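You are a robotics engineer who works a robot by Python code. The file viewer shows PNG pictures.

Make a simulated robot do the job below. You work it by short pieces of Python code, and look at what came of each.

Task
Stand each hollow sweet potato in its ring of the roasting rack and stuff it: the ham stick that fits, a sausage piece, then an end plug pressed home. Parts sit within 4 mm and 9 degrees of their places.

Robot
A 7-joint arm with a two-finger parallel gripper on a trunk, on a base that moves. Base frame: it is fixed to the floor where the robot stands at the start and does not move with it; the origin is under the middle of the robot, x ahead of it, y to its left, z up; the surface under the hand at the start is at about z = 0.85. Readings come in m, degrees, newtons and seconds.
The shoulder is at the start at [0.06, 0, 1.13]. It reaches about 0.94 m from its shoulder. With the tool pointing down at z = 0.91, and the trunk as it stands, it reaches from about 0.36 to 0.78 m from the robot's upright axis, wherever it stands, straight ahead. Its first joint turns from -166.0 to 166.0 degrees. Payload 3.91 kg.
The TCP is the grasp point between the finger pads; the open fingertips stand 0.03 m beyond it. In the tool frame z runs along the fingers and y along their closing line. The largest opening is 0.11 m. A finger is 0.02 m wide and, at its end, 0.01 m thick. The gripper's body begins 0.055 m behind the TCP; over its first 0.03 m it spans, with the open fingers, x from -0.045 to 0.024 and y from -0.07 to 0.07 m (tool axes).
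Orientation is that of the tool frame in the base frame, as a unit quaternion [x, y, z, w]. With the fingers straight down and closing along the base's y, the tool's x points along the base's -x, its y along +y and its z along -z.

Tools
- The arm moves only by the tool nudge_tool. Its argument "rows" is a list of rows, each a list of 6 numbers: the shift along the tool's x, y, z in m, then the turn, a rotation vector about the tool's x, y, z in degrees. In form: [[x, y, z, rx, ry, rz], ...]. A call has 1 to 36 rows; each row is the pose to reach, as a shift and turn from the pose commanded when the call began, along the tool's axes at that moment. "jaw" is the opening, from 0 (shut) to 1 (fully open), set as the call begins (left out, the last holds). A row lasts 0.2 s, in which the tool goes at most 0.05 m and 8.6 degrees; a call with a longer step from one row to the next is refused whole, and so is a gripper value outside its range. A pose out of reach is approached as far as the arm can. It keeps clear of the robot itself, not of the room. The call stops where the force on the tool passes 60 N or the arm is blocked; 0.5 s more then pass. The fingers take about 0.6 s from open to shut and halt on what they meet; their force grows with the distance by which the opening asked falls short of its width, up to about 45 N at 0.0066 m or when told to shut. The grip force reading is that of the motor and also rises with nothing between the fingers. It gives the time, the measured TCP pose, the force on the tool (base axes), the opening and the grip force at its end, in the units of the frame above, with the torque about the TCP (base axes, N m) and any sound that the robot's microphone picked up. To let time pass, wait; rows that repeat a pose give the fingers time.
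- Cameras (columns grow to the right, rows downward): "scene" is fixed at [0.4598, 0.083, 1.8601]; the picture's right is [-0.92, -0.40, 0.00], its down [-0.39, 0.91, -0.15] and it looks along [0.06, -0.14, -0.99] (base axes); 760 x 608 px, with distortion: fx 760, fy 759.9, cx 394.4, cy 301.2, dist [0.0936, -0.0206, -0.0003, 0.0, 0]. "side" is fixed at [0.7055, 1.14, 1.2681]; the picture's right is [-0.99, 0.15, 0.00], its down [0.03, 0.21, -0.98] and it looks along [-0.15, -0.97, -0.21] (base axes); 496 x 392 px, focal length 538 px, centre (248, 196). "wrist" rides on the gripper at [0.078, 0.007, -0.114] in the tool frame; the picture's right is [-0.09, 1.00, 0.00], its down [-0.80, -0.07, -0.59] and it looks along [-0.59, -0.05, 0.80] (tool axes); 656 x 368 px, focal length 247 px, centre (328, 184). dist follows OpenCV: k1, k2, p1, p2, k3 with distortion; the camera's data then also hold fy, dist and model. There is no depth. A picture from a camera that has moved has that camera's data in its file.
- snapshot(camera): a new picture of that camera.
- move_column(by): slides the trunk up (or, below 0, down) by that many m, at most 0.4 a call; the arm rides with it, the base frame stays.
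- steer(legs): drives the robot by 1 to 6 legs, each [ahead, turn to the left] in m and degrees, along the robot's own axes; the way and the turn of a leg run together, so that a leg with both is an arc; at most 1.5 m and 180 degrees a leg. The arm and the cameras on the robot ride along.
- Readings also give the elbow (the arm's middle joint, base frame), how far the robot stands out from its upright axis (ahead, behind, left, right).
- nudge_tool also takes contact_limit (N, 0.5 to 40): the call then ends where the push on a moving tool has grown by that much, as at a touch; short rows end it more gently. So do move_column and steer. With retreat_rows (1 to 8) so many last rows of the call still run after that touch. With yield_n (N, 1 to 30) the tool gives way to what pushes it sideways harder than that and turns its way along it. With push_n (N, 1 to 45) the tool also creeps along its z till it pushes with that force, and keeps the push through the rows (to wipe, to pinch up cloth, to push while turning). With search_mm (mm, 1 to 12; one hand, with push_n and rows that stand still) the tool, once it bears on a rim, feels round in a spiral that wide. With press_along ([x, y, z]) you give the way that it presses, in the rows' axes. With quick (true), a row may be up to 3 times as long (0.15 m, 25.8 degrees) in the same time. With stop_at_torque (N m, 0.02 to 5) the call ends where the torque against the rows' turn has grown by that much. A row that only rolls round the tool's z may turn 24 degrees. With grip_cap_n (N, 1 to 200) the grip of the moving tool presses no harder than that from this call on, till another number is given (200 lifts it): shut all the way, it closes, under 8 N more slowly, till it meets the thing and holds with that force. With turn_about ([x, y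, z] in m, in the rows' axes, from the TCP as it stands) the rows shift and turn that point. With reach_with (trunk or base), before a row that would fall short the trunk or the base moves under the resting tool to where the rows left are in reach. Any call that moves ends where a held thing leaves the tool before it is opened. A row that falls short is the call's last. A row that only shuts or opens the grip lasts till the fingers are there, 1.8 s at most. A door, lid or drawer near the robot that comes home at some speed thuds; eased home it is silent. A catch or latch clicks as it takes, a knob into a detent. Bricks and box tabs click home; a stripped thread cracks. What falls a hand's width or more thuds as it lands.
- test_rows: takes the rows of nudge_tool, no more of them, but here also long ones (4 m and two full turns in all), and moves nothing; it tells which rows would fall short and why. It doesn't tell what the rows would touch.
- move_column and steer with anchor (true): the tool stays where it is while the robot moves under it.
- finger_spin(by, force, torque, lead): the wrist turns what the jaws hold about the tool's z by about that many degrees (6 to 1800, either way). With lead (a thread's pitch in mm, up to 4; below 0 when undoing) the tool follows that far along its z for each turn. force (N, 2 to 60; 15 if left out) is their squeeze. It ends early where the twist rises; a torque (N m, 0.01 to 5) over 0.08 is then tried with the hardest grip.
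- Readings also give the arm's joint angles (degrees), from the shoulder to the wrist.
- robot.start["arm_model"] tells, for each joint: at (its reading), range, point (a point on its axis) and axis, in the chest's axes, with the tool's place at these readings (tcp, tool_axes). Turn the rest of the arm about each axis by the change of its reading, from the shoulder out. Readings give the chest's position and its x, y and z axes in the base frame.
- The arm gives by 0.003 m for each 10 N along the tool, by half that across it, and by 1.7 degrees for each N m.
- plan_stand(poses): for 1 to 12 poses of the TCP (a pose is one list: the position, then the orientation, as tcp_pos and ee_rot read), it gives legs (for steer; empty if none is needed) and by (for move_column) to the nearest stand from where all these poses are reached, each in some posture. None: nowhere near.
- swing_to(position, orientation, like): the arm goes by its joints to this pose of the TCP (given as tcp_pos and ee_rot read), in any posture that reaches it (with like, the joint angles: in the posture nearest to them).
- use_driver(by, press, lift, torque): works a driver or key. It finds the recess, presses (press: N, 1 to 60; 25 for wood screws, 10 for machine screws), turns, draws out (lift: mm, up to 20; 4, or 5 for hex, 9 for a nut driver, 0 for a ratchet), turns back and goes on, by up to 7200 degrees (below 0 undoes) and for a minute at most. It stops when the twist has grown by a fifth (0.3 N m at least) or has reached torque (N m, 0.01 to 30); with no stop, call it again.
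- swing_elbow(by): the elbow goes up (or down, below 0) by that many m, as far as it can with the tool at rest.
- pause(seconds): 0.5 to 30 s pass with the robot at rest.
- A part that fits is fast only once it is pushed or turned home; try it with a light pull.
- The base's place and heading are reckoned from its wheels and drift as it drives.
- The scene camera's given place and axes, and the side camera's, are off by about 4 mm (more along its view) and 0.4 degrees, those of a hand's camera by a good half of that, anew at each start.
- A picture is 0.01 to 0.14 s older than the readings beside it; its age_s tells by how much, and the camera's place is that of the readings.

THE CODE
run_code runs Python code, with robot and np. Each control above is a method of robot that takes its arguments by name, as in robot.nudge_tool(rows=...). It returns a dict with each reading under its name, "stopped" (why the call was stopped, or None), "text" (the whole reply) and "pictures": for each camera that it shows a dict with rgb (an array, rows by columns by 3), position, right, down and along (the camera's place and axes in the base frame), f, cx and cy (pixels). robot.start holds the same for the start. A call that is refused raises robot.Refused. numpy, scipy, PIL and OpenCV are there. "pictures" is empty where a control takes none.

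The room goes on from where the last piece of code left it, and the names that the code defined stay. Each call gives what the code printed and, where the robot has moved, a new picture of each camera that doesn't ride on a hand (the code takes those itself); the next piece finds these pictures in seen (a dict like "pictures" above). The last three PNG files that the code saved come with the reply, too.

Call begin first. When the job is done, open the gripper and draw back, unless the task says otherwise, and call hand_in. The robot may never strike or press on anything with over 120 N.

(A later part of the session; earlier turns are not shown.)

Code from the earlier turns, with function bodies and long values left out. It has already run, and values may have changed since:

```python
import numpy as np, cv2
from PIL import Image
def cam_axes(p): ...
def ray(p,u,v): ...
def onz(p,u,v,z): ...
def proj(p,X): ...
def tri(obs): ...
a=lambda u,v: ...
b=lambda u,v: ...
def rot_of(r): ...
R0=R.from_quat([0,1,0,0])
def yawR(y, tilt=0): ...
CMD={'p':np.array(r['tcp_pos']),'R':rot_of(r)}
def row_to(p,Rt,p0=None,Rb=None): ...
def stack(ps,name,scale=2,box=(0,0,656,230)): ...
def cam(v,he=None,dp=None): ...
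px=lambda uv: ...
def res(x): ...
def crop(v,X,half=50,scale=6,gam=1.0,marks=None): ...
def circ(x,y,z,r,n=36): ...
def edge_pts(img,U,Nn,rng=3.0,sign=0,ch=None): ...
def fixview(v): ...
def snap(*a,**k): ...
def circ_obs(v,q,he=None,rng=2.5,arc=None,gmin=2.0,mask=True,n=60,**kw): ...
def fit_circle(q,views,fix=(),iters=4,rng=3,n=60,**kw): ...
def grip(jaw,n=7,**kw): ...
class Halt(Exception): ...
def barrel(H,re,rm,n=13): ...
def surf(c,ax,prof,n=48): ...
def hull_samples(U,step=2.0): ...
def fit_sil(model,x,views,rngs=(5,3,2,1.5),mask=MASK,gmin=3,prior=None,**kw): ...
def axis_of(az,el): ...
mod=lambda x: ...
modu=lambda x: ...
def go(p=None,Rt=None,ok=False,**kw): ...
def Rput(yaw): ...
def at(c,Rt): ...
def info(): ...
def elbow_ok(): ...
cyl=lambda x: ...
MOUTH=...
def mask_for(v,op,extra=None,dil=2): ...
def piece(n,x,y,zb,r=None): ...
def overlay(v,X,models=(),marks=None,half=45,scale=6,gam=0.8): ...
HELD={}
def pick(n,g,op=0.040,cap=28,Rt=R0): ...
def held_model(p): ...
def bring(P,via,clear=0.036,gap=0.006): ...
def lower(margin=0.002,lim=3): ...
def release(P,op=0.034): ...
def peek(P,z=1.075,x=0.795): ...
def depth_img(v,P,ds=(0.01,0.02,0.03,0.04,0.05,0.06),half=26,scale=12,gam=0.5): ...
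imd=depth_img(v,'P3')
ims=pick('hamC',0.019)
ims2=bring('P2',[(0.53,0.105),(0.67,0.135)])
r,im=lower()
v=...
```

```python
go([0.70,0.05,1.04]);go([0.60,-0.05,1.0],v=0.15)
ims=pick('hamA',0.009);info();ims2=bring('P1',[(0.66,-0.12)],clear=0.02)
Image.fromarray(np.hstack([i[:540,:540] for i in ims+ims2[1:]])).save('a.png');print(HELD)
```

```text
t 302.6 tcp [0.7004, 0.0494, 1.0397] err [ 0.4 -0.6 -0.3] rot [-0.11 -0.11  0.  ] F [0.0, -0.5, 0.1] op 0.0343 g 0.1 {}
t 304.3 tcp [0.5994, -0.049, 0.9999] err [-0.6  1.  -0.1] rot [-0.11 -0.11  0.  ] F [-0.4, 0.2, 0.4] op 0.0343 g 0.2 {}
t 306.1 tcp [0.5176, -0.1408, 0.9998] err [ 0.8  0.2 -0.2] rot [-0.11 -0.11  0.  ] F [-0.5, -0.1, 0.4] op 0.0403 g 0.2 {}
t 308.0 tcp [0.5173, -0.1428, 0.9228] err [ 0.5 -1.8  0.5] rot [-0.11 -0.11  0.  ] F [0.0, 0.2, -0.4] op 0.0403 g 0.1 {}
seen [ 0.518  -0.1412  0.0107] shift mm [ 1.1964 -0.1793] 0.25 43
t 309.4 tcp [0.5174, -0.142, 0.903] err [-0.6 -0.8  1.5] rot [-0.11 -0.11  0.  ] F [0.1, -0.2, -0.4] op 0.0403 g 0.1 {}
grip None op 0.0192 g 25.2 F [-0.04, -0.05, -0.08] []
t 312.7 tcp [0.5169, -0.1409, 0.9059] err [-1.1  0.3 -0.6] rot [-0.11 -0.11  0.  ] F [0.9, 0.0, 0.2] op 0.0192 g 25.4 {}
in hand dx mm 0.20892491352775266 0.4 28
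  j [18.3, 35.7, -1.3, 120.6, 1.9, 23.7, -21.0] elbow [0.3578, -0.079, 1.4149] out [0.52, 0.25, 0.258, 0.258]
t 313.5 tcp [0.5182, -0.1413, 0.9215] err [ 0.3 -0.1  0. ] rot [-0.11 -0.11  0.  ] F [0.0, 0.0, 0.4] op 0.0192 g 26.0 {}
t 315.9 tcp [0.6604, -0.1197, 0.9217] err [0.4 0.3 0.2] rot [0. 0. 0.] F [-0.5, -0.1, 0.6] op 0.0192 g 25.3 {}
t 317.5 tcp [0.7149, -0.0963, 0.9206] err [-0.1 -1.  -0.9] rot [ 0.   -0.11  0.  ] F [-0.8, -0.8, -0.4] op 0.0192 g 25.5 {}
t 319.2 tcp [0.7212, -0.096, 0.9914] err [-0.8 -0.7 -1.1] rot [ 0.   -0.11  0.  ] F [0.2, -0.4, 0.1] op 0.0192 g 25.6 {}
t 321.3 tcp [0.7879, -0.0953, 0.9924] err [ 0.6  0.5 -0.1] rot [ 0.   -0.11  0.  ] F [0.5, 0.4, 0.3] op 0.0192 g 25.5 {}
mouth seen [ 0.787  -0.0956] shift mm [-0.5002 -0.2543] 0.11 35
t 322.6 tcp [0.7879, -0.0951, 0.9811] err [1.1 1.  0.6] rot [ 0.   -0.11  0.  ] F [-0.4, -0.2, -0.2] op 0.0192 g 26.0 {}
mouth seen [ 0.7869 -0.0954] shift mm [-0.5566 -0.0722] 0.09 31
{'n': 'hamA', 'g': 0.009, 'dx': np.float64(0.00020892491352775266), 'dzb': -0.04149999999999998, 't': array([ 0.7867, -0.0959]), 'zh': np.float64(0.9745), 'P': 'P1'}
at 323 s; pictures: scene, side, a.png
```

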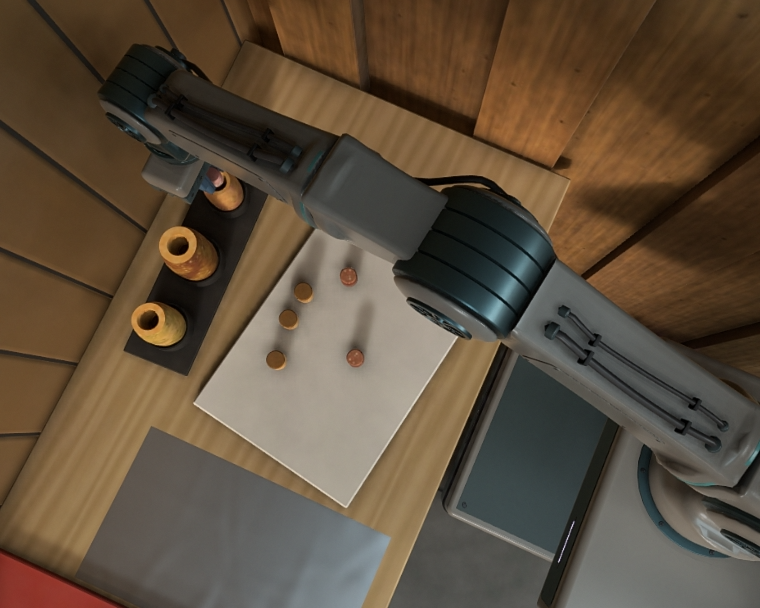

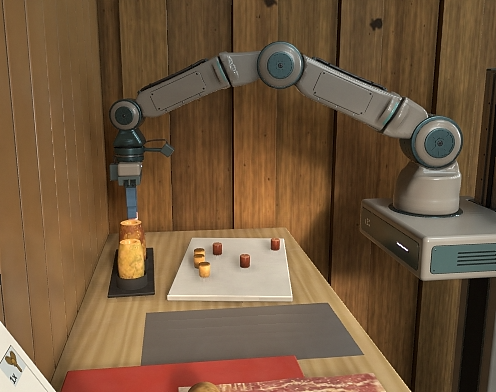

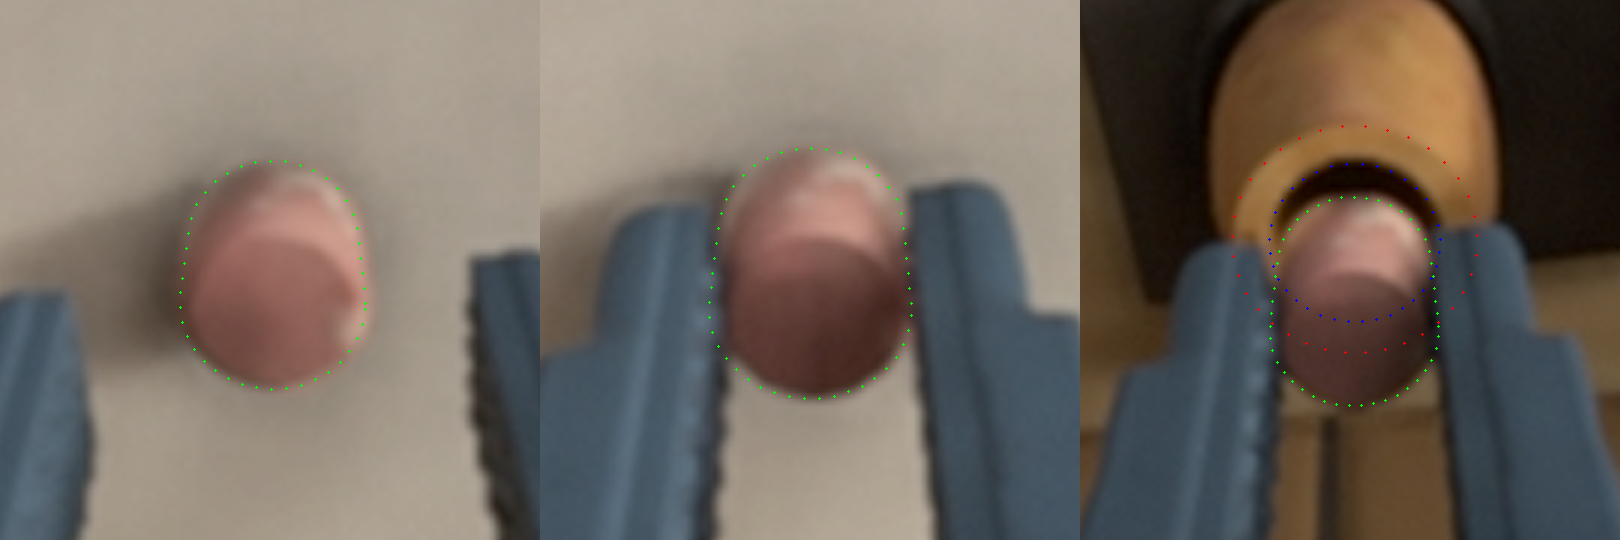

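```python
r,im=lower(margin=0.0005)
Image.fromarray(im).save('a.png')
```

```text
t 323.3 tcp [0.7858, -0.096, 0.9771] err [-0.9 -0.1 -1.4] rot [ 0.   -0.11  0.  ] F [0.1, 1.1, 0.7] op 0.0192 g 25.2 {}
t 325.4 tcp [0.7877, -0.0954, 0.9669] err [1.  0.5 0.9] rot [ 0.   -0.11  0.  ] F [0.2, 0.0, -0.7] op 0.0192 g 24.9 {}
depth mm 8.4 of 8.5 mean F [-0.17, 0.27, -0.01]
at 325 s; pictures: scene, side, a.png
```

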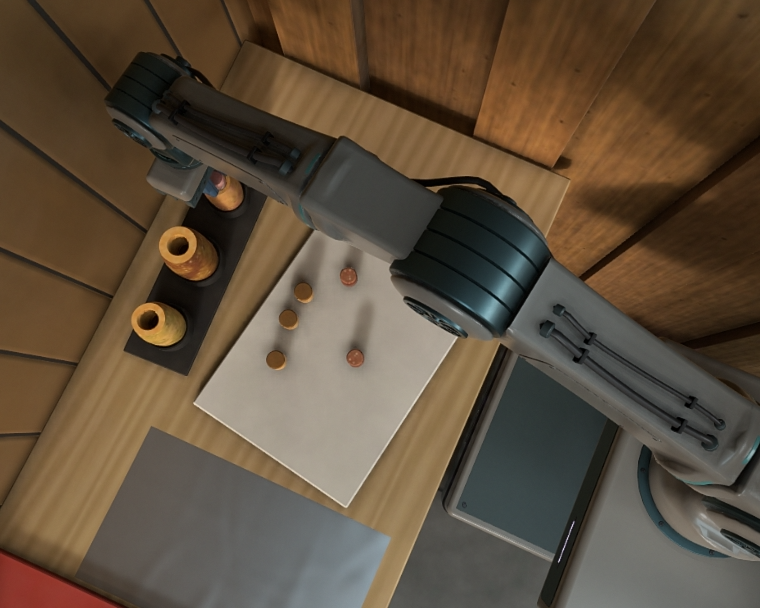

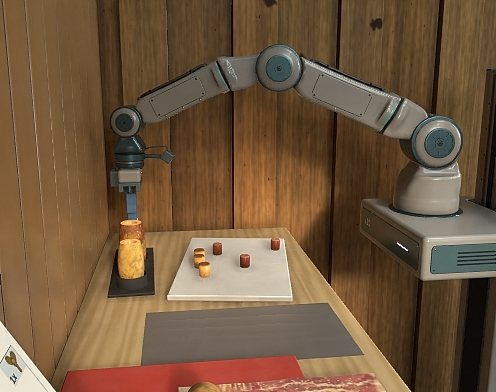

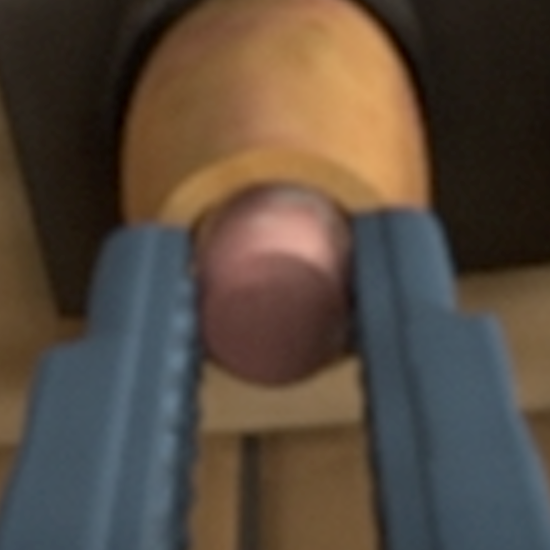

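```python
release('P1');v,_=peek('P1',z=1.06);Image.fromarray(depth_img(v,'P1')).save('b.png');info()
```

```text
grip None op 0.0343 g 0.1 F [0.06, 0.09, -0.03] []
[]
t 327.8 tcp [0.7866, -0.096, 0.9851] err [-0.3 -0.2 -1. ] rot [ 0.   -0.11  0.  ] F [-0.3, -0.2, 0.5] op 0.0343 g 0.0 {}
t 329.6 tcp [0.7961, -0.1025, 1.0601] err [ 1.1 -0.2  0.1] rot [ 0.   -0.11  0.  ] F [0.1, 0.1, -0.4] op 0.0343 g 0.1 {}
  j [7.7, 57.0, -1.9, 45.8, 1.7, 77.3, -9.2] elbow [0.448, -0.0485, 1.3052] out [0.786, 0.25, 0.258, 0.258]
at 330 s; pictures: scene, side, b.png
```

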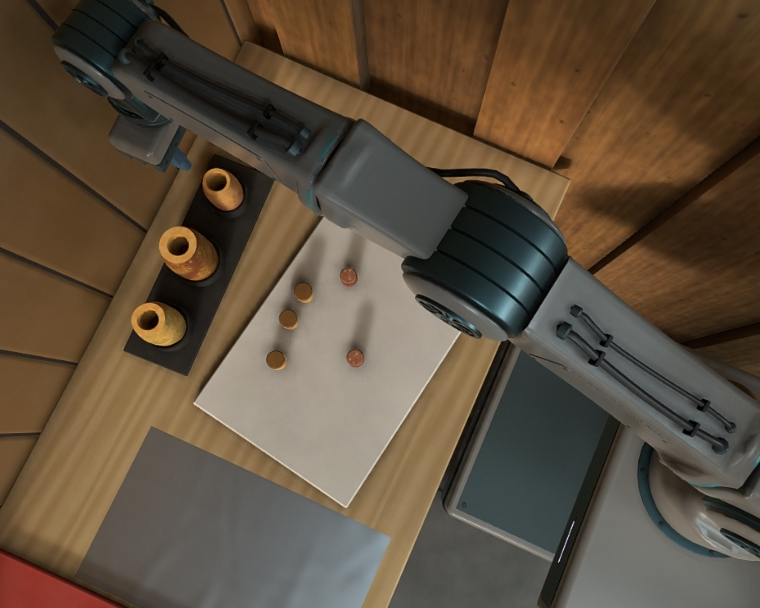

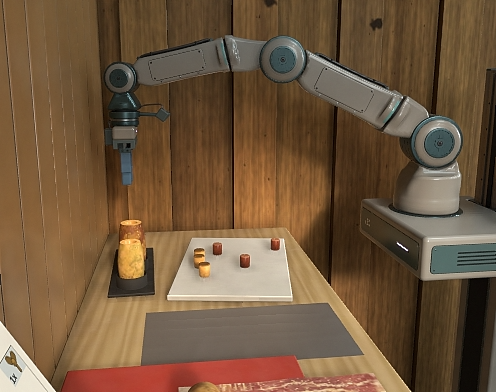

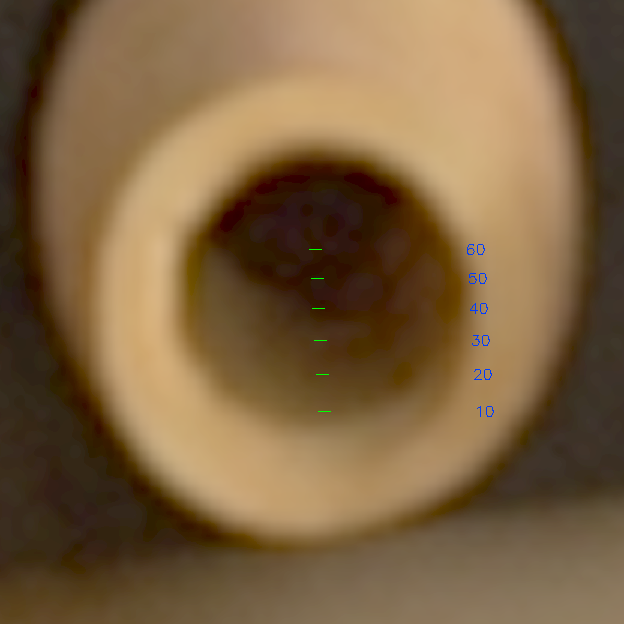

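```python
go([0.70,-0.08,1.02])
ims=pick('sausA',0.013);ims2=bring('P1',[(0.62,-0.09)],clear=0.02)
r,im=lower(margin=0.001)
Image.fromarray(np.hstack([i[:540,:540] for i in ims[1:]+ims2[1:]+[im]])).save('a.png');print(HELD)
```

```text
t 331.4 tcp [0.6998, -0.0797, 1.019] err [-0.2  0.3 -1. ] rot [ 0.   -0.11 -0.11] F [0.5, 0.7, 0.1] op 0.0343 g 0.1 {}
t 332.9 tcp [0.5948, -0.0589, 1.0208] err [0.4 0.4 0.9] rot [ 0.   -0.11 -0.11] F [0.7, -0.3, -0.7] op 0.04 g 0.1 {}
t 334.9 tcp [0.594, -0.0593, 0.9281] err [-0.4  0.   0.6] rot [ 0.    0.   -0.11] F [0.3, -0.4, -0.4] op 0.04 g 0.0 {}
seen [ 0.5947 -0.0586  0.0107] shift mm [0.2399 0.6884] 0.11 47
t 336.3 tcp [0.5941, -0.0604, 0.9065] err [-0.6 -1.8  1. ] rot [ 0.    0.   -0.11] F [0.9, 0.5, 0.6] op 0.04 g 0.0 {}
grip None op 0.0195 g 24.1 F [-0.27, -0.08, 0.29] []
t 339.6 tcp [0.5954, -0.0578, 0.9109] err [0.7 0.8 0.4] rot [ 0.   -0.11 -0.11] F [-0.3, -0.4, -0.4] op 0.0195 g 24.3 {}
in hand dx mm 0.39542204469578124 0.26 28
t 340.7 tcp [0.5948, -0.0588, 0.9246] err [ 0.  -0.3 -0.9] rot [ 0.   -0.11 -0.11] F [1.1, 1.5, 0.5] op 0.0195 g 24.0 {}
t 341.6 tcp [0.6204, -0.0905, 0.9254] err [ 0.4 -0.5 -0.1] rot [ 0.    0.   -0.11] F [0.2, 0.0, -0.5] op 0.0195 g 24.1 {}
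t 343.7 tcp [0.7144, -0.0947, 0.9258] err [-0.6  0.6  0.3] rot [ 0.   -0.11 -0.11] F [-0.4, 0.0, -0.7] op 0.0195 g 23.9 {}
t 345.3 tcp [0.7228, -0.0949, 0.9969] err [0.8 0.4 0.4] rot [ 0.    0.   -0.11] F [-0.5, -0.2, -0.2] op 0.0195 g 24.6 {}
t 347.4 tcp [0.7869, -0.0959, 0.9972] err [-0.2 -0.1  0.7] rot [ 0.    0.   -0.11] F [-0.1, -1.0, -0.6] op 0.0195 g 24.2 {}
mouth seen [ 0.7879 -0.0955] shift mm [ 0.3873 -0.216 ] 0.06 33
t 348.8 tcp [0.7878, -0.0953, 0.984] err [ 0.3  0.7 -0.5] rot [ 0.   -0.11 -0.11] F [-0.2, 0.2, -0.1] op 0.0195 g 23.9 {}
mouth seen [ 0.7874 -0.0952] shift mm [-0.07    0.1202] 0.09 31
t 349.4 tcp [0.7885, -0.0954, 0.9819] err [ 1.5  0.3 -0.6] rot [ 0.    0.   -0.11] F [-0.7, -0.3, -0.3] op 0.0195 g 24.1 {}
t 351.8 tcp [0.7878, -0.096, 0.9658] err [ 0.8 -0.3 -0.7] rot [ 0.   -0.11 -0.11] F [0.4, 0.7, -0.3] op 0.0195 g 24.0 {}
depth mm 12.1 of 12.0 mean F [0.19, 0.12, -0.13]
{'n': 'sausA', 'g': 0.013, 'dx': np.float64(0.00039542204469578124), 'dzb': -0.045499999999999985, 't': array([ 0.787 , -0.0957]), 'zh': np.float64(0.9785), 'P': 'P1'}
at 352 s; pictures: scene, side, a.png
```

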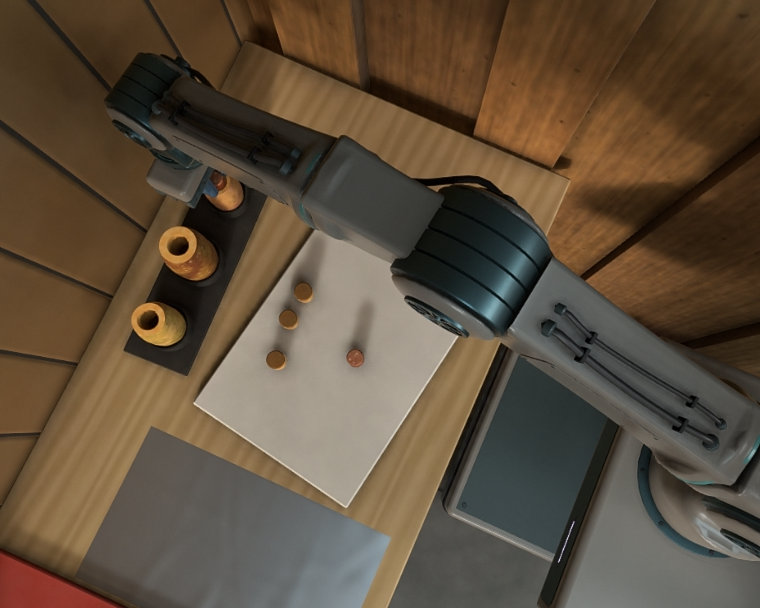

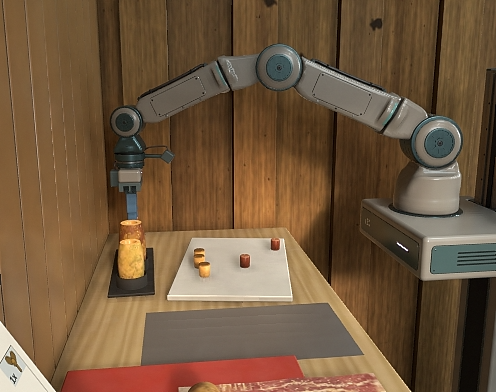

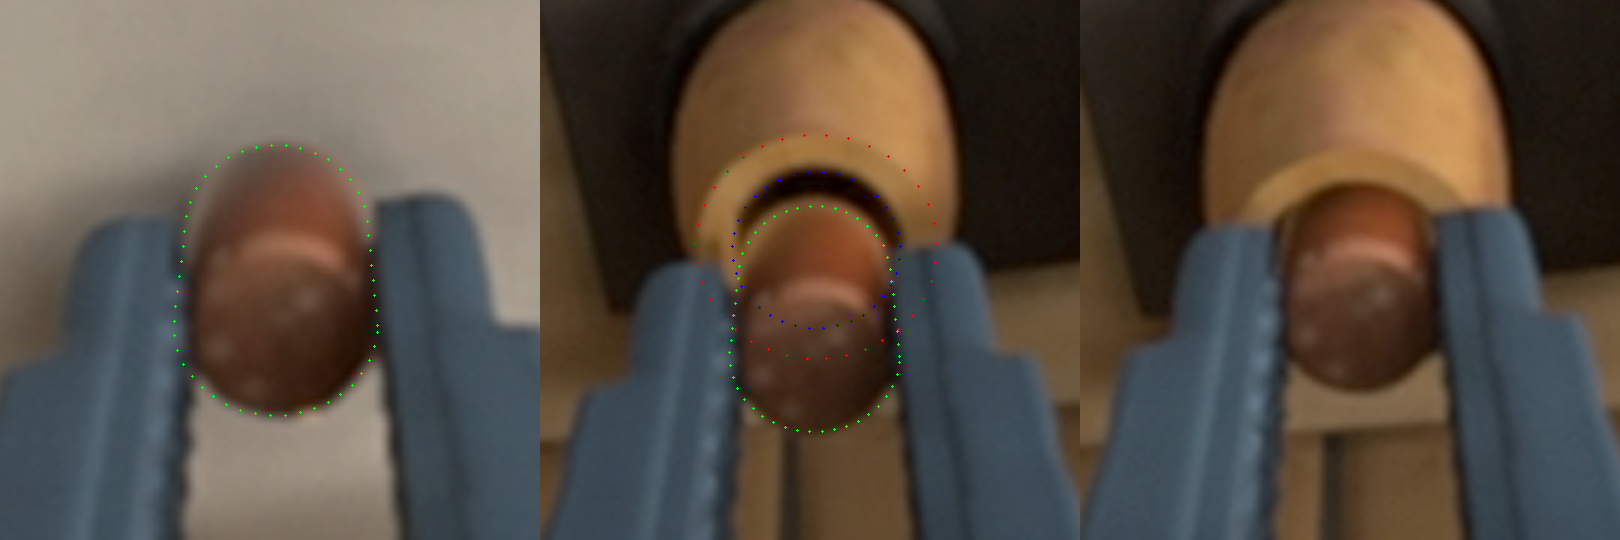

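```python
release('P1');v,_=peek('P1',z=1.04);Image.fromarray(depth_img(v,'P1')).save('b.png')
go([0.70,-0.08,1.02]);go([0.55,-0.075,0.97],v=0.15)
ims=pick('sausC',0.013);info();ims2=bring('P3',[(0.60,-0.08),(0.69,-0.07)],clear=0.02)
r,im=lower(margin=0.001)
Image.fromarray(np.hstack([i[:540,:540] for i in ims[1:]+ims2[1:]+[im]])).save('a.png');print(HELD)
```

```text
grip None op 0.0343 g 0.0 F [0.07, 0.04, -0.05] []
[]
t 354.2 tcp [0.7858, -0.0952, 0.9875] err [-1.3  0.5  1.1] rot [ 0.   -0.11 -0.11] F [-0.6, -0.3, 0.5] op 0.0343 g 0.0 {}
t 355.8 tcp [0.7954, -0.1008, 1.0408] err [0.4 1.5 0.8] rot [ 0.    0.   -0.11] F [-0.1, 0.0, 0.5] op 0.0343 g 0.0 {}
t 357.6 tcp [0.7001, -0.078, 1.0205] err [0.1 2.  0.5] rot [ 0.   -0.11 -0.11] F [-0.5, 0.9, -0.3] op 0.0343 g 0.1 {}
t 359.5 tcp [0.5496, -0.0751, 0.9706] err [-0.4 -0.1  0.6] rot [ 0.   -0.11 -0.11] F [0.8, -0.4, -0.1] op 0.0343 g 0.1 {}
t 361.1 tcp [0.4524, -0.0767, 0.9699] err [-0.6 -1.3 -0.2] rot [ 0.   -0.11 -0.11] F [-1.0, -0.3, 0.0] op 0.0402 g 0.1 {}
t 362.1 tcp [0.4529, -0.0773, 0.9289] err [-0.1 -1.9  1.4] rot [ 0.   -0.11 -0.11] F [0.0, -0.2, -0.4] op 0.0402 g 0.1 {}
seen [ 0.4538 -0.0749  0.0107] shift mm [0.8144 0.4796] 0.14 47
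t 363.5 tcp [0.4539, -0.0753, 0.9044] err [ 0.1 -0.4 -1.1] rot [ 0.   -0.11 -0.11] F [-0.2, 0.2, -0.2] op 0.0402 g 0.0 {}
grip None op 0.0195 g 24.7 F [0.12, -0.11, 0.33] []
t 366.8 tcp [0.4522, -0.0752, 0.9103] err [-1.6 -0.3 -0.2] rot [ 0.   -0.11 -0.11] F [-0.2, 0.2, -1.1] op 0.0195 g 24.5 {}
in hand dx mm -0.40343554239319346 0.3 30
  j [11.6, 29.2, -0.9, 135.5, 1.7, 15.2, -14.0] elbow [0.3277, -0.0444, 1.4435] out [0.451, 0.25, 0.258, 0.258]
t 367.6 tcp [0.452, -0.075, 0.926] err [-1.6 -0.1  0.5] rot [ 0.   -0.11 -0.11] F [0.2, -0.3, -0.9] op 0.0195 g 24.8 {}
t 370.4 tcp [0.6003, -0.0807, 0.9256] err [ 0.3 -0.7  0.1] rot [ 0.    0.   -0.11] F [-0.3, 0.1, -0.7] op 0.0195 g 24.7 {}
t 372.3 tcp [0.6895, -0.0711, 0.925] err [-0.5 -1.1 -0.5] rot [ 0.    0.   -0.11] F [0.1, -0.6, -0.1] op 0.0195 g 24.8 {}
t 374.0 tcp [0.7151, 0.001, 0.925] err [ 0.1  1.7 -0.5] rot [ 0.   -0.11 -0.11] F [0.8, -0.6, -0.7] op 0.0195 g 24.5 {}
t 376.1 tcp [0.7225, -0.0003, 1.0234] err [ 0.5  0.4 -0.1] rot [ 0.   -0.11 -0.11] F [0.0, 0.4, -1.5] op 0.0195 g 24.9 {}
t 378.3 tcp [0.7866, -0.0017, 1.0233] err [ 0.8 -0.5 -0.2] rot [ 0.   -0.11 -0.11] F [0.2, -0.1, -0.4] op 0.0195 g 24.4 {}
mouth seen [ 0.7857 -0.0008] shift mm [ 0.3151 -0.1018] 0.43 48
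t 379.5 tcp [0.7856, -0.0009, 1.0096] err [-0.5  0.4 -1.9] rot [ 0.   -0.11 -0.11] F [-0.5, -0.2, -0.7] op 0.0195 g 24.7 {}
mouth seen [ 0.7861 -0.0008] shift mm [ 0.72   -0.1431] 0.35 39
t 380.1 tcp [0.7867, -0.001, 1.0083] err [ 0.2  0.3 -1.2] rot [ 0.   -0.11 -0.11] F [0.2, 0.0, -0.2] op 0.0195 g 25.1 {}
t 382.5 tcp [0.7868, -0.0021, 0.9927] err [ 0.3 -0.8 -0.8] rot [ 0.    0.   -0.11] F [-0.7, -0.1, -0.6] op 0.0195 g 25.3 {}
depth mm 12.1 of 12.0 mean F [-0.35, 0.28, -0.2]
{'n': 'sausC', 'g': 0.013, 'dx': np.float64(-0.00040343554239319346), 'dzb': -0.045499999999999985, 't': array([ 0.7865, -0.0013]), 'zh': np.float64(1.0055), 'P': 'P3'}
at 383 s; pictures: scene, side, b.png, a.png
```

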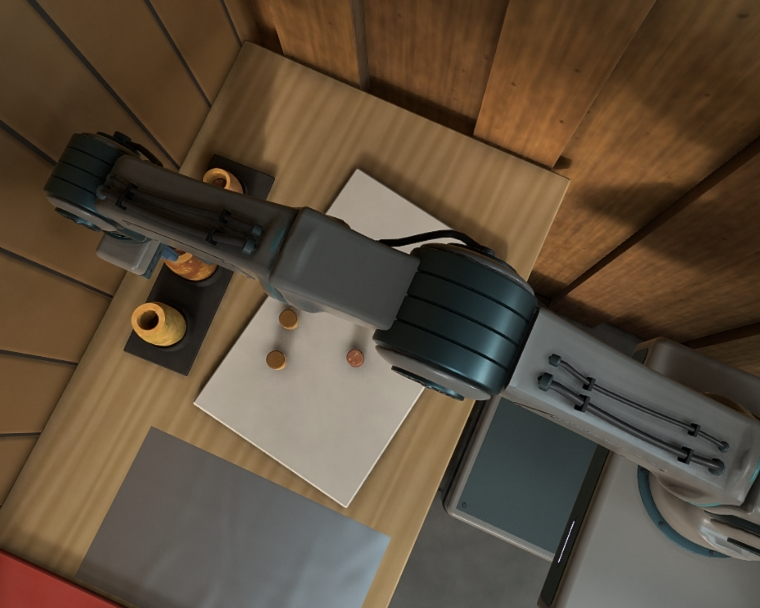

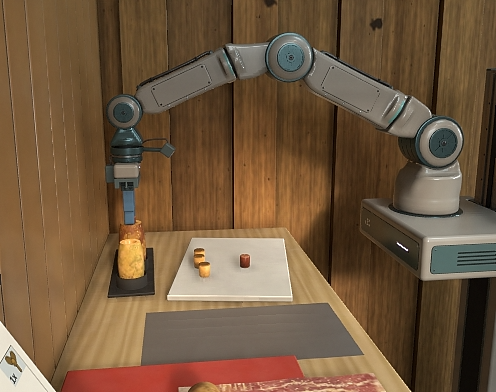

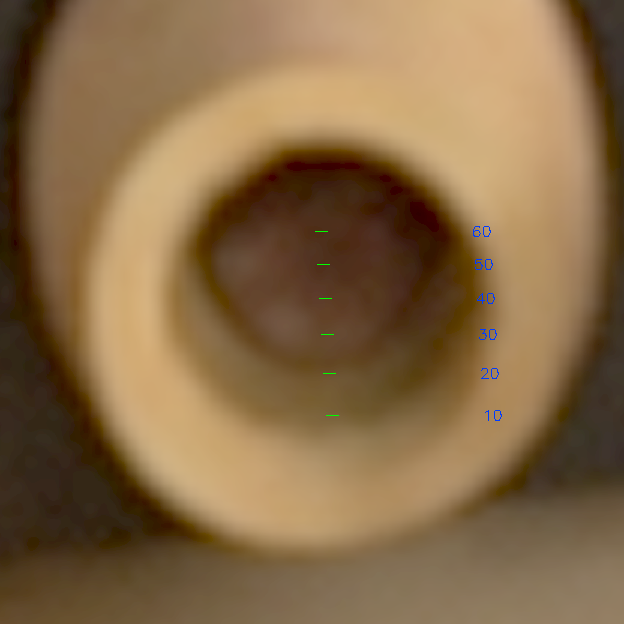

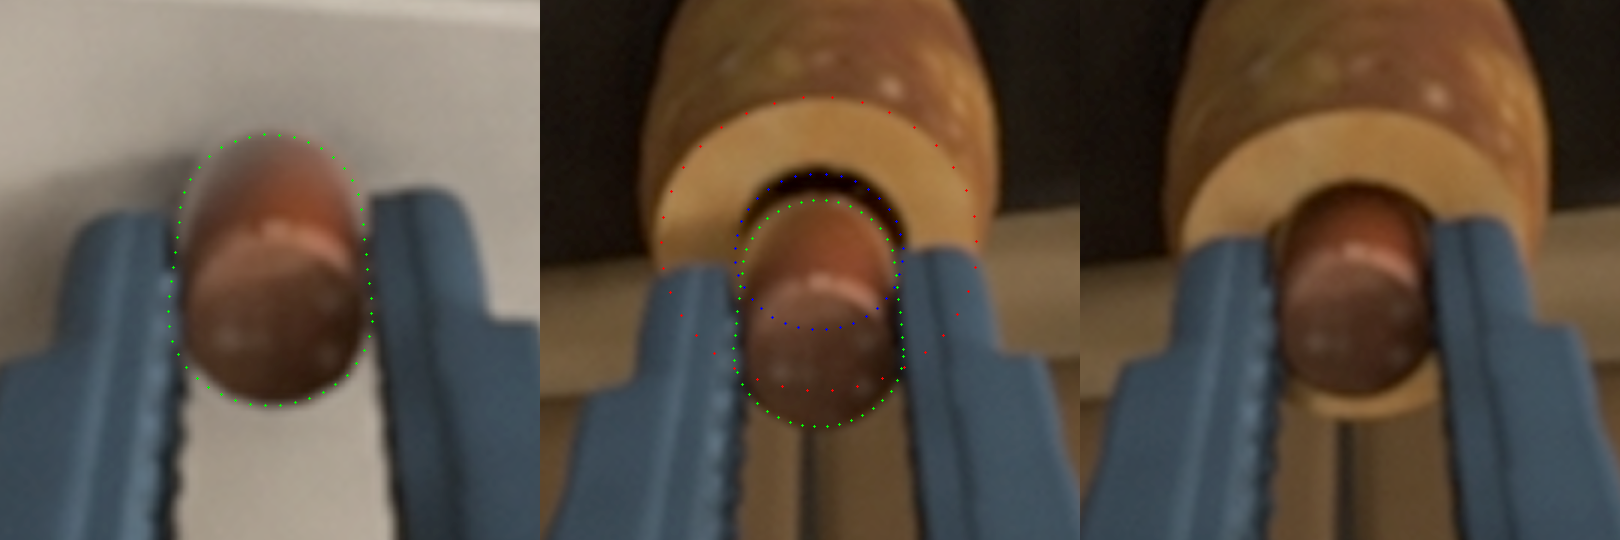

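```python
release('P3');v,_=peek('P3',z=1.065);Image.fromarray(depth_img(v,'P3')).save('b.png')
go([0.70,0.0,1.03])
ims=pick('sausB',0.013);ims2=bring('P2',[(0.57,0.115),(0.67,0.135)],clear=0.032)
HELD['t'][1]=0.5*(HELD['t'][1]+0.0930)
r,im=lower(margin=0.001)
Image.fromarray(np.hstack([i[:540,:540] for i in ims[1:]+ims2[1:]+[im]])).save('a.png');print(HELD)
```

```text
grip None op 0.0346 g 0.2 F [-0.26, 0.02, -0.09] []
[]
t 384.7 tcp [0.7866, -0.0005, 1.0131] err [ 0.   0.9 -0.3] rot [ 0.   -0.11 -0.11] F [-0.4, -0.4, -1.9] op 0.0346 g 0.1 {}
t 386.4 tcp [0.796, -0.0072, 1.0654] err [1.  0.5 0.4] rot [ 0.    0.   -0.11] F [0.8, -1.0, -0.1] op 0.0346 g 0.0 {}
t 388.4 tcp [0.6998, -0.0001, 1.0307] err [-0.2 -0.1  0.7] rot [ 0.   -0.11 -0.11] F [-0.2, 0.3, -0.3] op 0.0346 g 0.0 {}
t 390.4 tcp [0.5433, 0.0338, 1.0298] err [ 0.6 -0.  -0.3] rot [ 0.   -0.11 -0.11] F [-0.6, -0.5, -0.1] op 0.0402 g 0.1 {}
t 392.7 tcp [0.543, 0.0348, 0.9282] err [0.3 1.  0.7] rot [ 0.   -0.11 -0.11] F [0.2, 0.4, -0.6] op 0.0402 g 0.1 {}
seen [0.5427 0.0341 0.0107] shift mm [-0.0287  0.2348] 0.14 51
t 394.1 tcp [0.5419, 0.0338, 0.9046] err [-0.8 -0.3 -0.9] rot [ 0.    0.   -0.11] F [0.1, -0.2, 0.3] op 0.0402 g 0.1 {}
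grip None op 0.0193 g 26.2 F [-0.03, -0.21, 0.11] []
t 397.4 tcp [0.5436, 0.0333, 0.9106] err [ 0.9 -0.8  0.1] rot [ 0.    0.   -0.11] F [0.8, -0.5, 0.8] op 0.0193 g 25.9 {}
in hand dx mm 1.7359669230019303 0.2 25
t 398.4 tcp [0.542, 0.034, 0.937] err [-0.8  0.  -0.5] rot [ 0.    0.   -0.11] F [0.4, -0.6, 0.3] op 0.0193 g 25.8 {}
t 400.3 tcp [0.5708, 0.1145, 0.9381] err [ 0.8 -0.5  0.6] rot [ 0.    0.   -0.11] F [0.3, -0.2, -0.3] op 0.0193 g 25.7 {}
t 402.5 tcp [0.6693, 0.1347, 0.9375] err [-0.7 -0.3  0. ] rot [ 0.    0.   -0.11] F [0.8, -0.4, -0.9] op 0.0193 g 26.2 {}
t 404.0 tcp [0.7148, 0.094, 0.9381] err [-0.2  0.2  0.6] rot [-0.11  0.11  0.  ] F [-0.1, 0.9, 0.2] op 0.0193 g 25.7 {}
t 405.8 tcp [0.7212, 0.0947, 1.0087] err [-0.8  0.9 -1.1] rot [-0.11  0.    0.  ] F [0.5, -0.1, -0.7] op 0.0193 g 25.5 {}
t 407.7 tcp [0.7803, 0.0937, 1.0089] err [-0.6  0.4 -0.9] rot [-0.11  0.    0.  ] F [0.5, 0.7, -0.8] op 0.0193 g 25.8 {}
mouth seen [0.7836 0.093 ] shift mm [ 0.9564 -0.7561] 0.09 40
t 408.9 tcp [0.7811, 0.0935, 0.9976] err [-0.7  1.  -0.2] rot [-0.11  0.    0.  ] F [-0.1, -0.4, 0.0] op 0.0193 g 26.6 {}
mouth seen [0.783 0.093] shift mm [ 0.4355 -0.7996] 0.16 35
t 409.5 tcp [0.7825, 0.0929, 0.995] err [ 1.2  0.1 -0.8] rot [-0.11  0.    0.  ] F [-0.1, -0.9, 0.0] op 0.0193 g 26.1 {}
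t 411.9 tcp [0.7823, 0.093, 0.9801] err [1.  0.2 0.3] rot [-0.11  0.    0.  ] F [1.5, 0.7, 0.1] op 0.0193 g 25.4 {}
depth mm 12.0 of 12.0 mean F [-0.11, -0.06, -0.28]
{'n': 'sausB', 'g': 0.013, 'dx': np.float64(0.0017359669230019303), 'dzb': -0.045499999999999985, 't': array([0.7813, 0.0928]), 'zh': np.float64(0.9918), 'P': 'P2'}
at 412 s; pictures: scene, side, b.png, a.png
```

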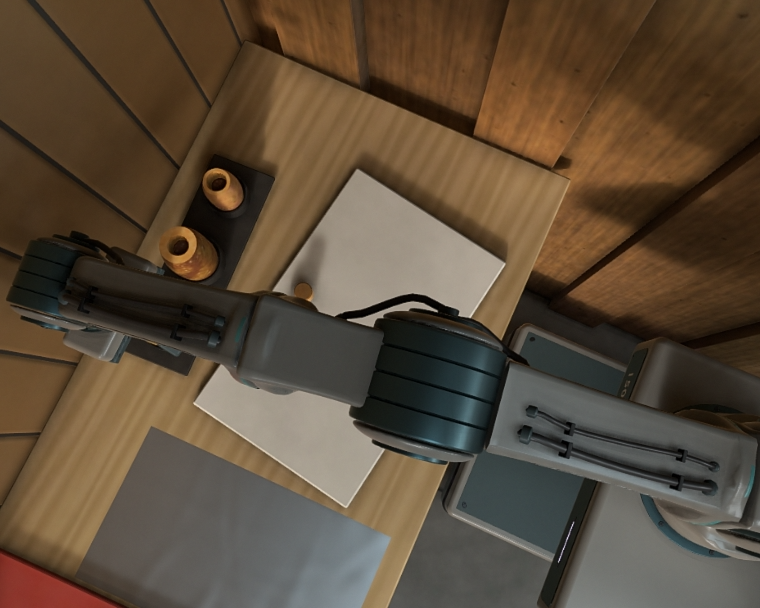

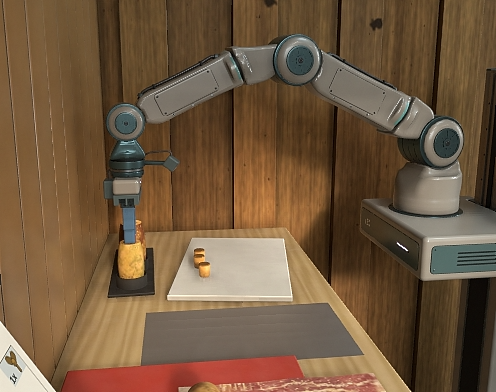

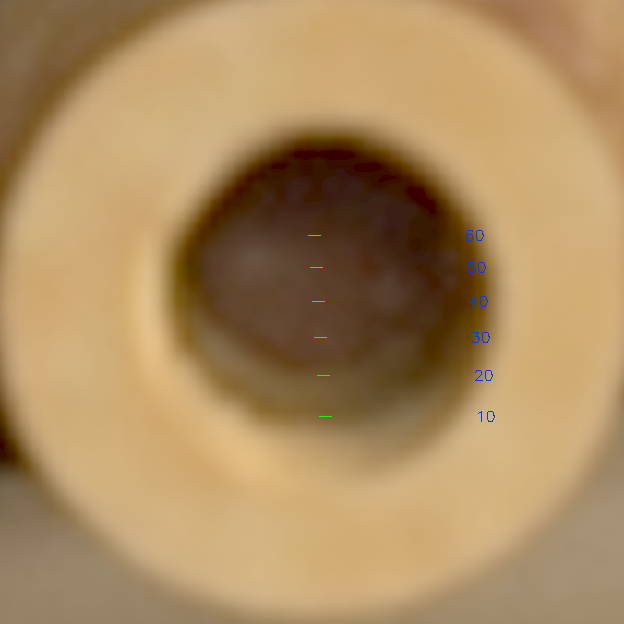

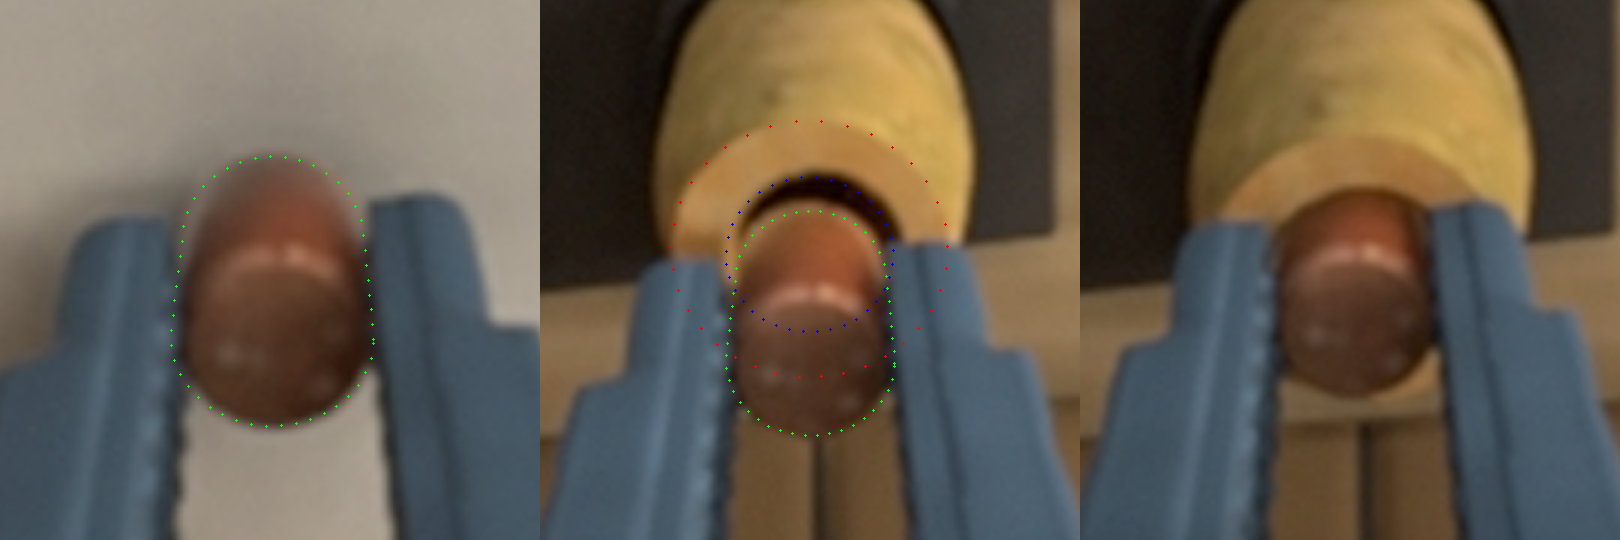

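```python
release('P2');v,_=peek('P2',z=1.055);Image.fromarray(depth_img(v,'P2')).save('b.png')
go([0.70,0.085,1.02])
ims=pick('plugC',0.015,op=0.036,cap=30);ims2=bring('P2',[(0.67,0.095)],clear=0.015)
Image.fromarray(np.hstack([i[:540,:540] for i in ims+ims2[1:]])).save('a.png');print(HELD)
Image.fromarray(robot.snapshot(camera='side')['pictures']['side']['rgb'][195:275,95:170]).resize((900,960),Image.LANCZOS).save('c.png')
```

```text
grip None op 0.0343 g 0.1 F [0.07, 0.09, -0.18] []
[]
t 414.4 tcp [0.7812, 0.0931, 1.0001] err [-0.2  0.3  0.3] rot [-0.11  0.    0.  ] F [0.4, -0.2, 0.3] op 0.0343 g 0.0 {}
t 416.1 tcp [0.794, 0.0874, 1.0555] err [-1.   0.6  0.5] rot [-0.11  0.    0.  ] F [-0.3, 1.1, 0.4] op 0.0343 g 0.2 {}
t 417.9 tcp [0.7004, 0.084, 1.0201] err [ 0.4 -1.   0.1] rot [-0.11  0.    0.  ] F [-0.3, -0.3, -0.5] op 0.0343 g 0.0 {}
t 419.0 tcp [0.6341, 0.0767, 1.0191] err [-0.   0.  -0.9] rot [-0.11 -0.11  0.  ] F [-0.6, 0.0, -0.4] op 0.0365 g 0.0 {}
t 421.1 tcp [0.6346, 0.0765, 0.9286] err [ 0.5 -0.2 -0.9] rot [-0.11 -0.11  0.  ] F [0.2, -0.2, -0.3] op 0.0365 g 0.1 {}
seen [0.6339 0.0774 0.0116] shift mm [-0.2075  0.7182] 0.22 55
t 422.5 tcp [0.6353, 0.0767, 0.9076] err [ 1.4 -0.7  0.1] rot [-0.11  0.    0.  ] F [0.6, 0.3, -0.3] op 0.0365 g 0.0 {}
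grip None op 0.0221 g 25.7 F [-0.15, 0.08, 0.26] []
t 425.6 tcp [0.6344, 0.076, 0.9117] err [ 0.5 -1.4 -0.8] rot [-0.11 -0.11  0.  ] F [-0.2, -0.1, 0.2] op 0.0221 g 26.1 {}
in hand dx mm -0.40815856945342066 0.26 37
t 426.4 tcp [0.6339, 0.0782, 0.923] err [-0.1  1.   0.5] rot [-0.11 -0.11  0.  ] F [0.1, 0.9, -0.3] op 0.0221 g 26.3 {}
t 427.4 tcp [0.6701, 0.0962, 0.9228] err [0.1 1.2 0.3] rot [-0.11 -0.11  0.  ] F [0.0, 0.2, -0.8] op 0.0221 g 26.2 {}
t 428.5 tcp [0.7152, 0.0944, 0.9229] err [0.2 0.6 0.4] rot [-0.11 -0.11  0.  ] F [0.2, 0.4, -0.7] op 0.0221 g 26.7 {}
t 430.3 tcp [0.7223, 0.0954, 1.0119] err [0.3 1.6 0.1] rot [-0.11 -0.11  0.  ] F [0.3, 0.8, 0.6] op 0.0221 g 25.6 {}
t 432.4 tcp [0.7835, 0.0934, 1.0113] err [ 0.5  0.1 -0.5] rot [-0.11 -0.11  0.  ] F [-0.5, 0.8, -0.3] op 0.0221 g 25.8 {}
mouth seen [0.783  0.0935] shift mm [ 0.4157 -0.3391] 0.11 39
t 433.8 tcp [0.7829, 0.0922, 1.0015] err [-0.5 -0.8  1.7] rot [-0.11 -0.11  0.  ] F [0.1, -0.1, -0.5] op 0.0221 g 26.0 {}
mouth seen [0.7831 0.0939] shift mm [0.4691 0.0554] 0.11 35
{'n': 'plugC', 'g': 0.015, 'dx': np.float64(-0.00040815856945342066), 'dzb': -0.04749999999999999, 't': array([0.7835, 0.0934]), 'zh': np.float64(0.9938), 'P': 'P2'}
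at 434 s; pictures: scene, side, b.png, a.png, c.png
```

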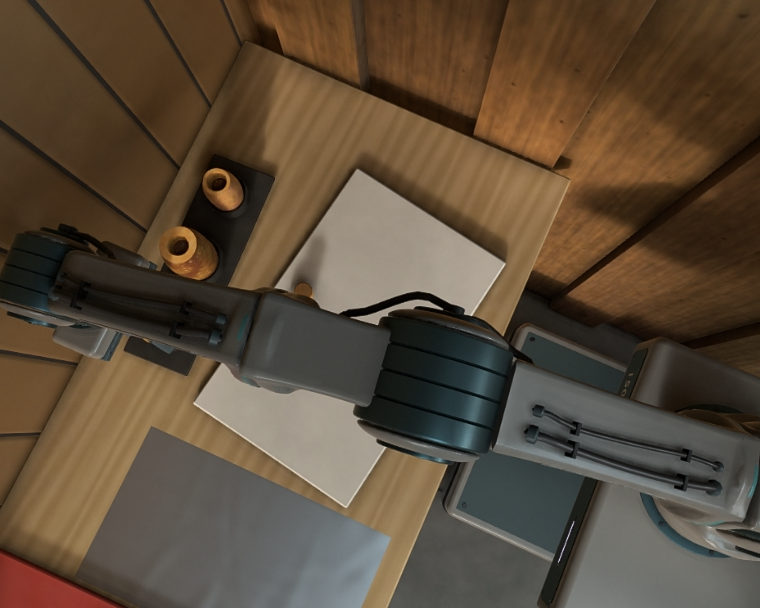

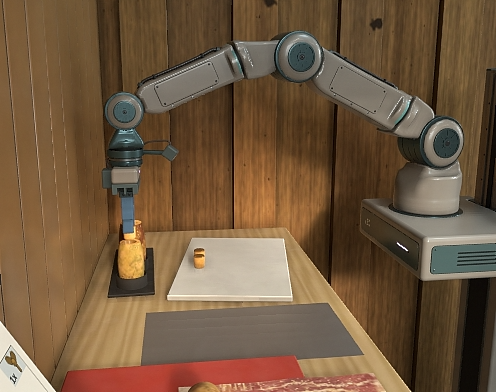

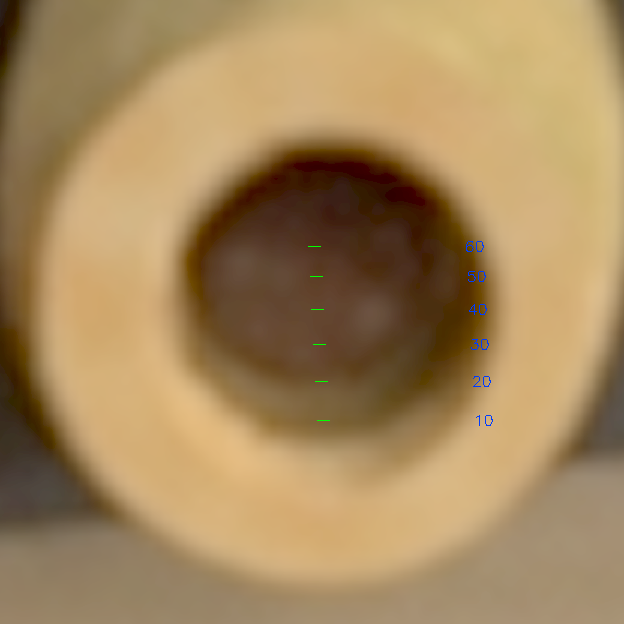

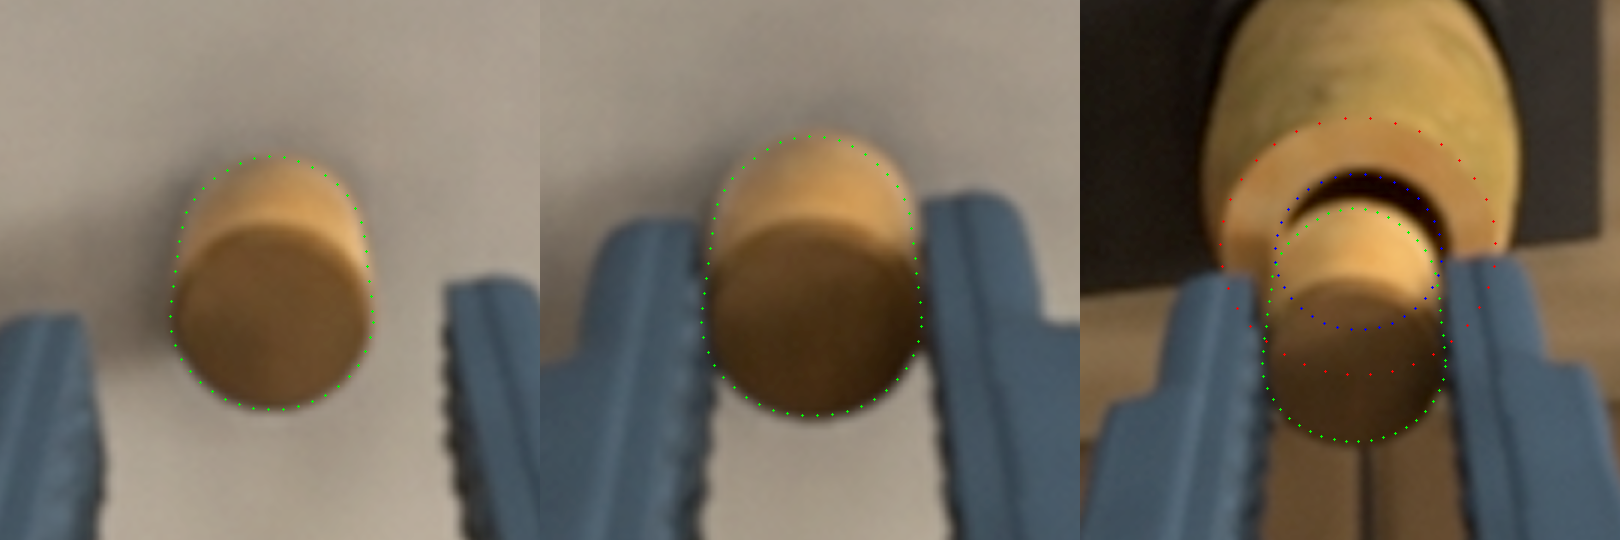

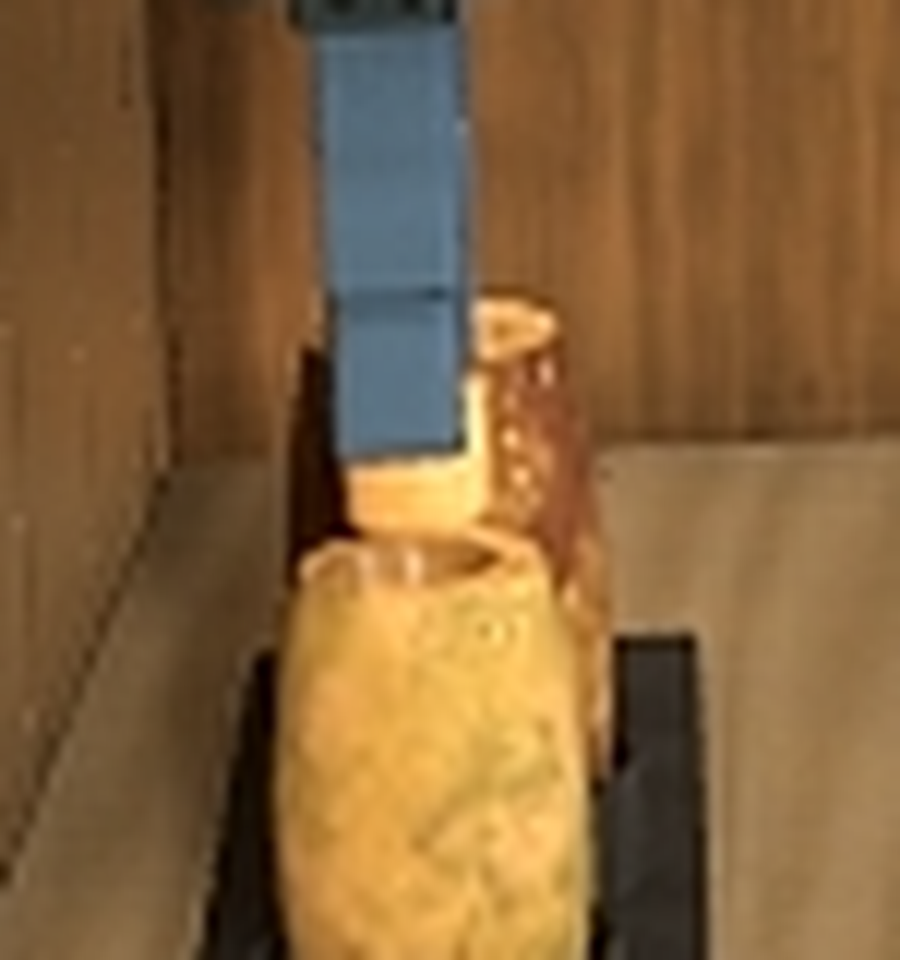

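```python
HELD['t']=np.array([0.7830,0.0935])
def steps(ds,lim=5):
    for d in ds:
        r=go([*HELD['t'],HELD['zh']-d],v=0.008,contact_limit=lim,hold=3)
        print('  depth',round((HELD['zh']-CMD['p'][2])*1000,1),'meanF',r.get('mean force'),'M',r['moment'])
        if r['stopped']: print(robot.pause(seconds=0.6).get('mean force'));break
    return r
r=steps([-0.003,0.002,0.005,0.008,0.011,0.014])
v=snap();Image.fromarray(overlay(v,MOUTH['P2'][:3],half=55,scale=6)).save('a.png')
Image.fromarray(robot.snapshot(camera='side')['pictures']['side']['rgb'][195:275,95:170]).resize((900,960),Image.LANCZOS).save('c.png')
```

```text
t 435.1 tcp [0.7833, 0.0943, 0.9967] err [ 0.3  0.8 -0.1] rot [-0.11 -0.11  0.  ] F [0.5, 0.4, 0.3] op 0.0221 g 25.6 {}
  depth -3.0 meanF [0.22, -0.17, -0.21] M [-0.01, 0.0, 0.02]
t 436.7 tcp [0.7821, 0.0931, 0.9915] err [-0.9 -0.4 -0.3] rot [-0.11 -0.11  0.  ] F [0.4, 1.1, -0.1] op 0.0221 g 26.4 {}
  depth 2.0 meanF [-0.07, 0.42, -0.21] M [-0.01, -0.01, -0.04]
t 437.9 tcp [0.7839, 0.0934, 0.9885] err [ 0.9 -0.1 -0.3] rot [-0.11 -0.11  0.  ] F [0.5, 0.3, -0.1] op 0.0221 g 26.2 {}
  depth 5.0 meanF [-0.41, 0.17, -0.12] M [0.0, -0.03, -0.02]
t 439.1 tcp [0.782, 0.0928, 0.9858] err [-1.  -0.7  0. ] rot [-0.11 -0.11  0.  ] F [-0.2, 0.2, 1.1] op 0.0221 g 26.0 {}
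  depth 8.0 meanF [0.28, 0.7, 0.0] M [0.05, 0.0, -0.03]
t 440.3 tcp [0.7838, 0.0934, 0.9831] err [ 0.8 -0.1  0.3] rot [-0.11 -0.11  0.  ] F [0.7, 0.4, -0.1] op 0.0221 g 26.7 {}
  depth 11.0 meanF [-0.05, 0.36, 0.27] M [0.03, 0.01, 0.02]
t 441.5 tcp [0.782, 0.0931, 0.9794] err [-1.  -0.4 -0.4] rot [-0.11 -0.11  0.  ] F [0.0, -0.7, 0.3] op 0.0221 g 25.7 {}
  depth 14.0 meanF [-0.21, 0.24, -0.35] M [0.0, 0.01, 0.0]
at 442 s; pictures: scene, side, a.png, c.png
```

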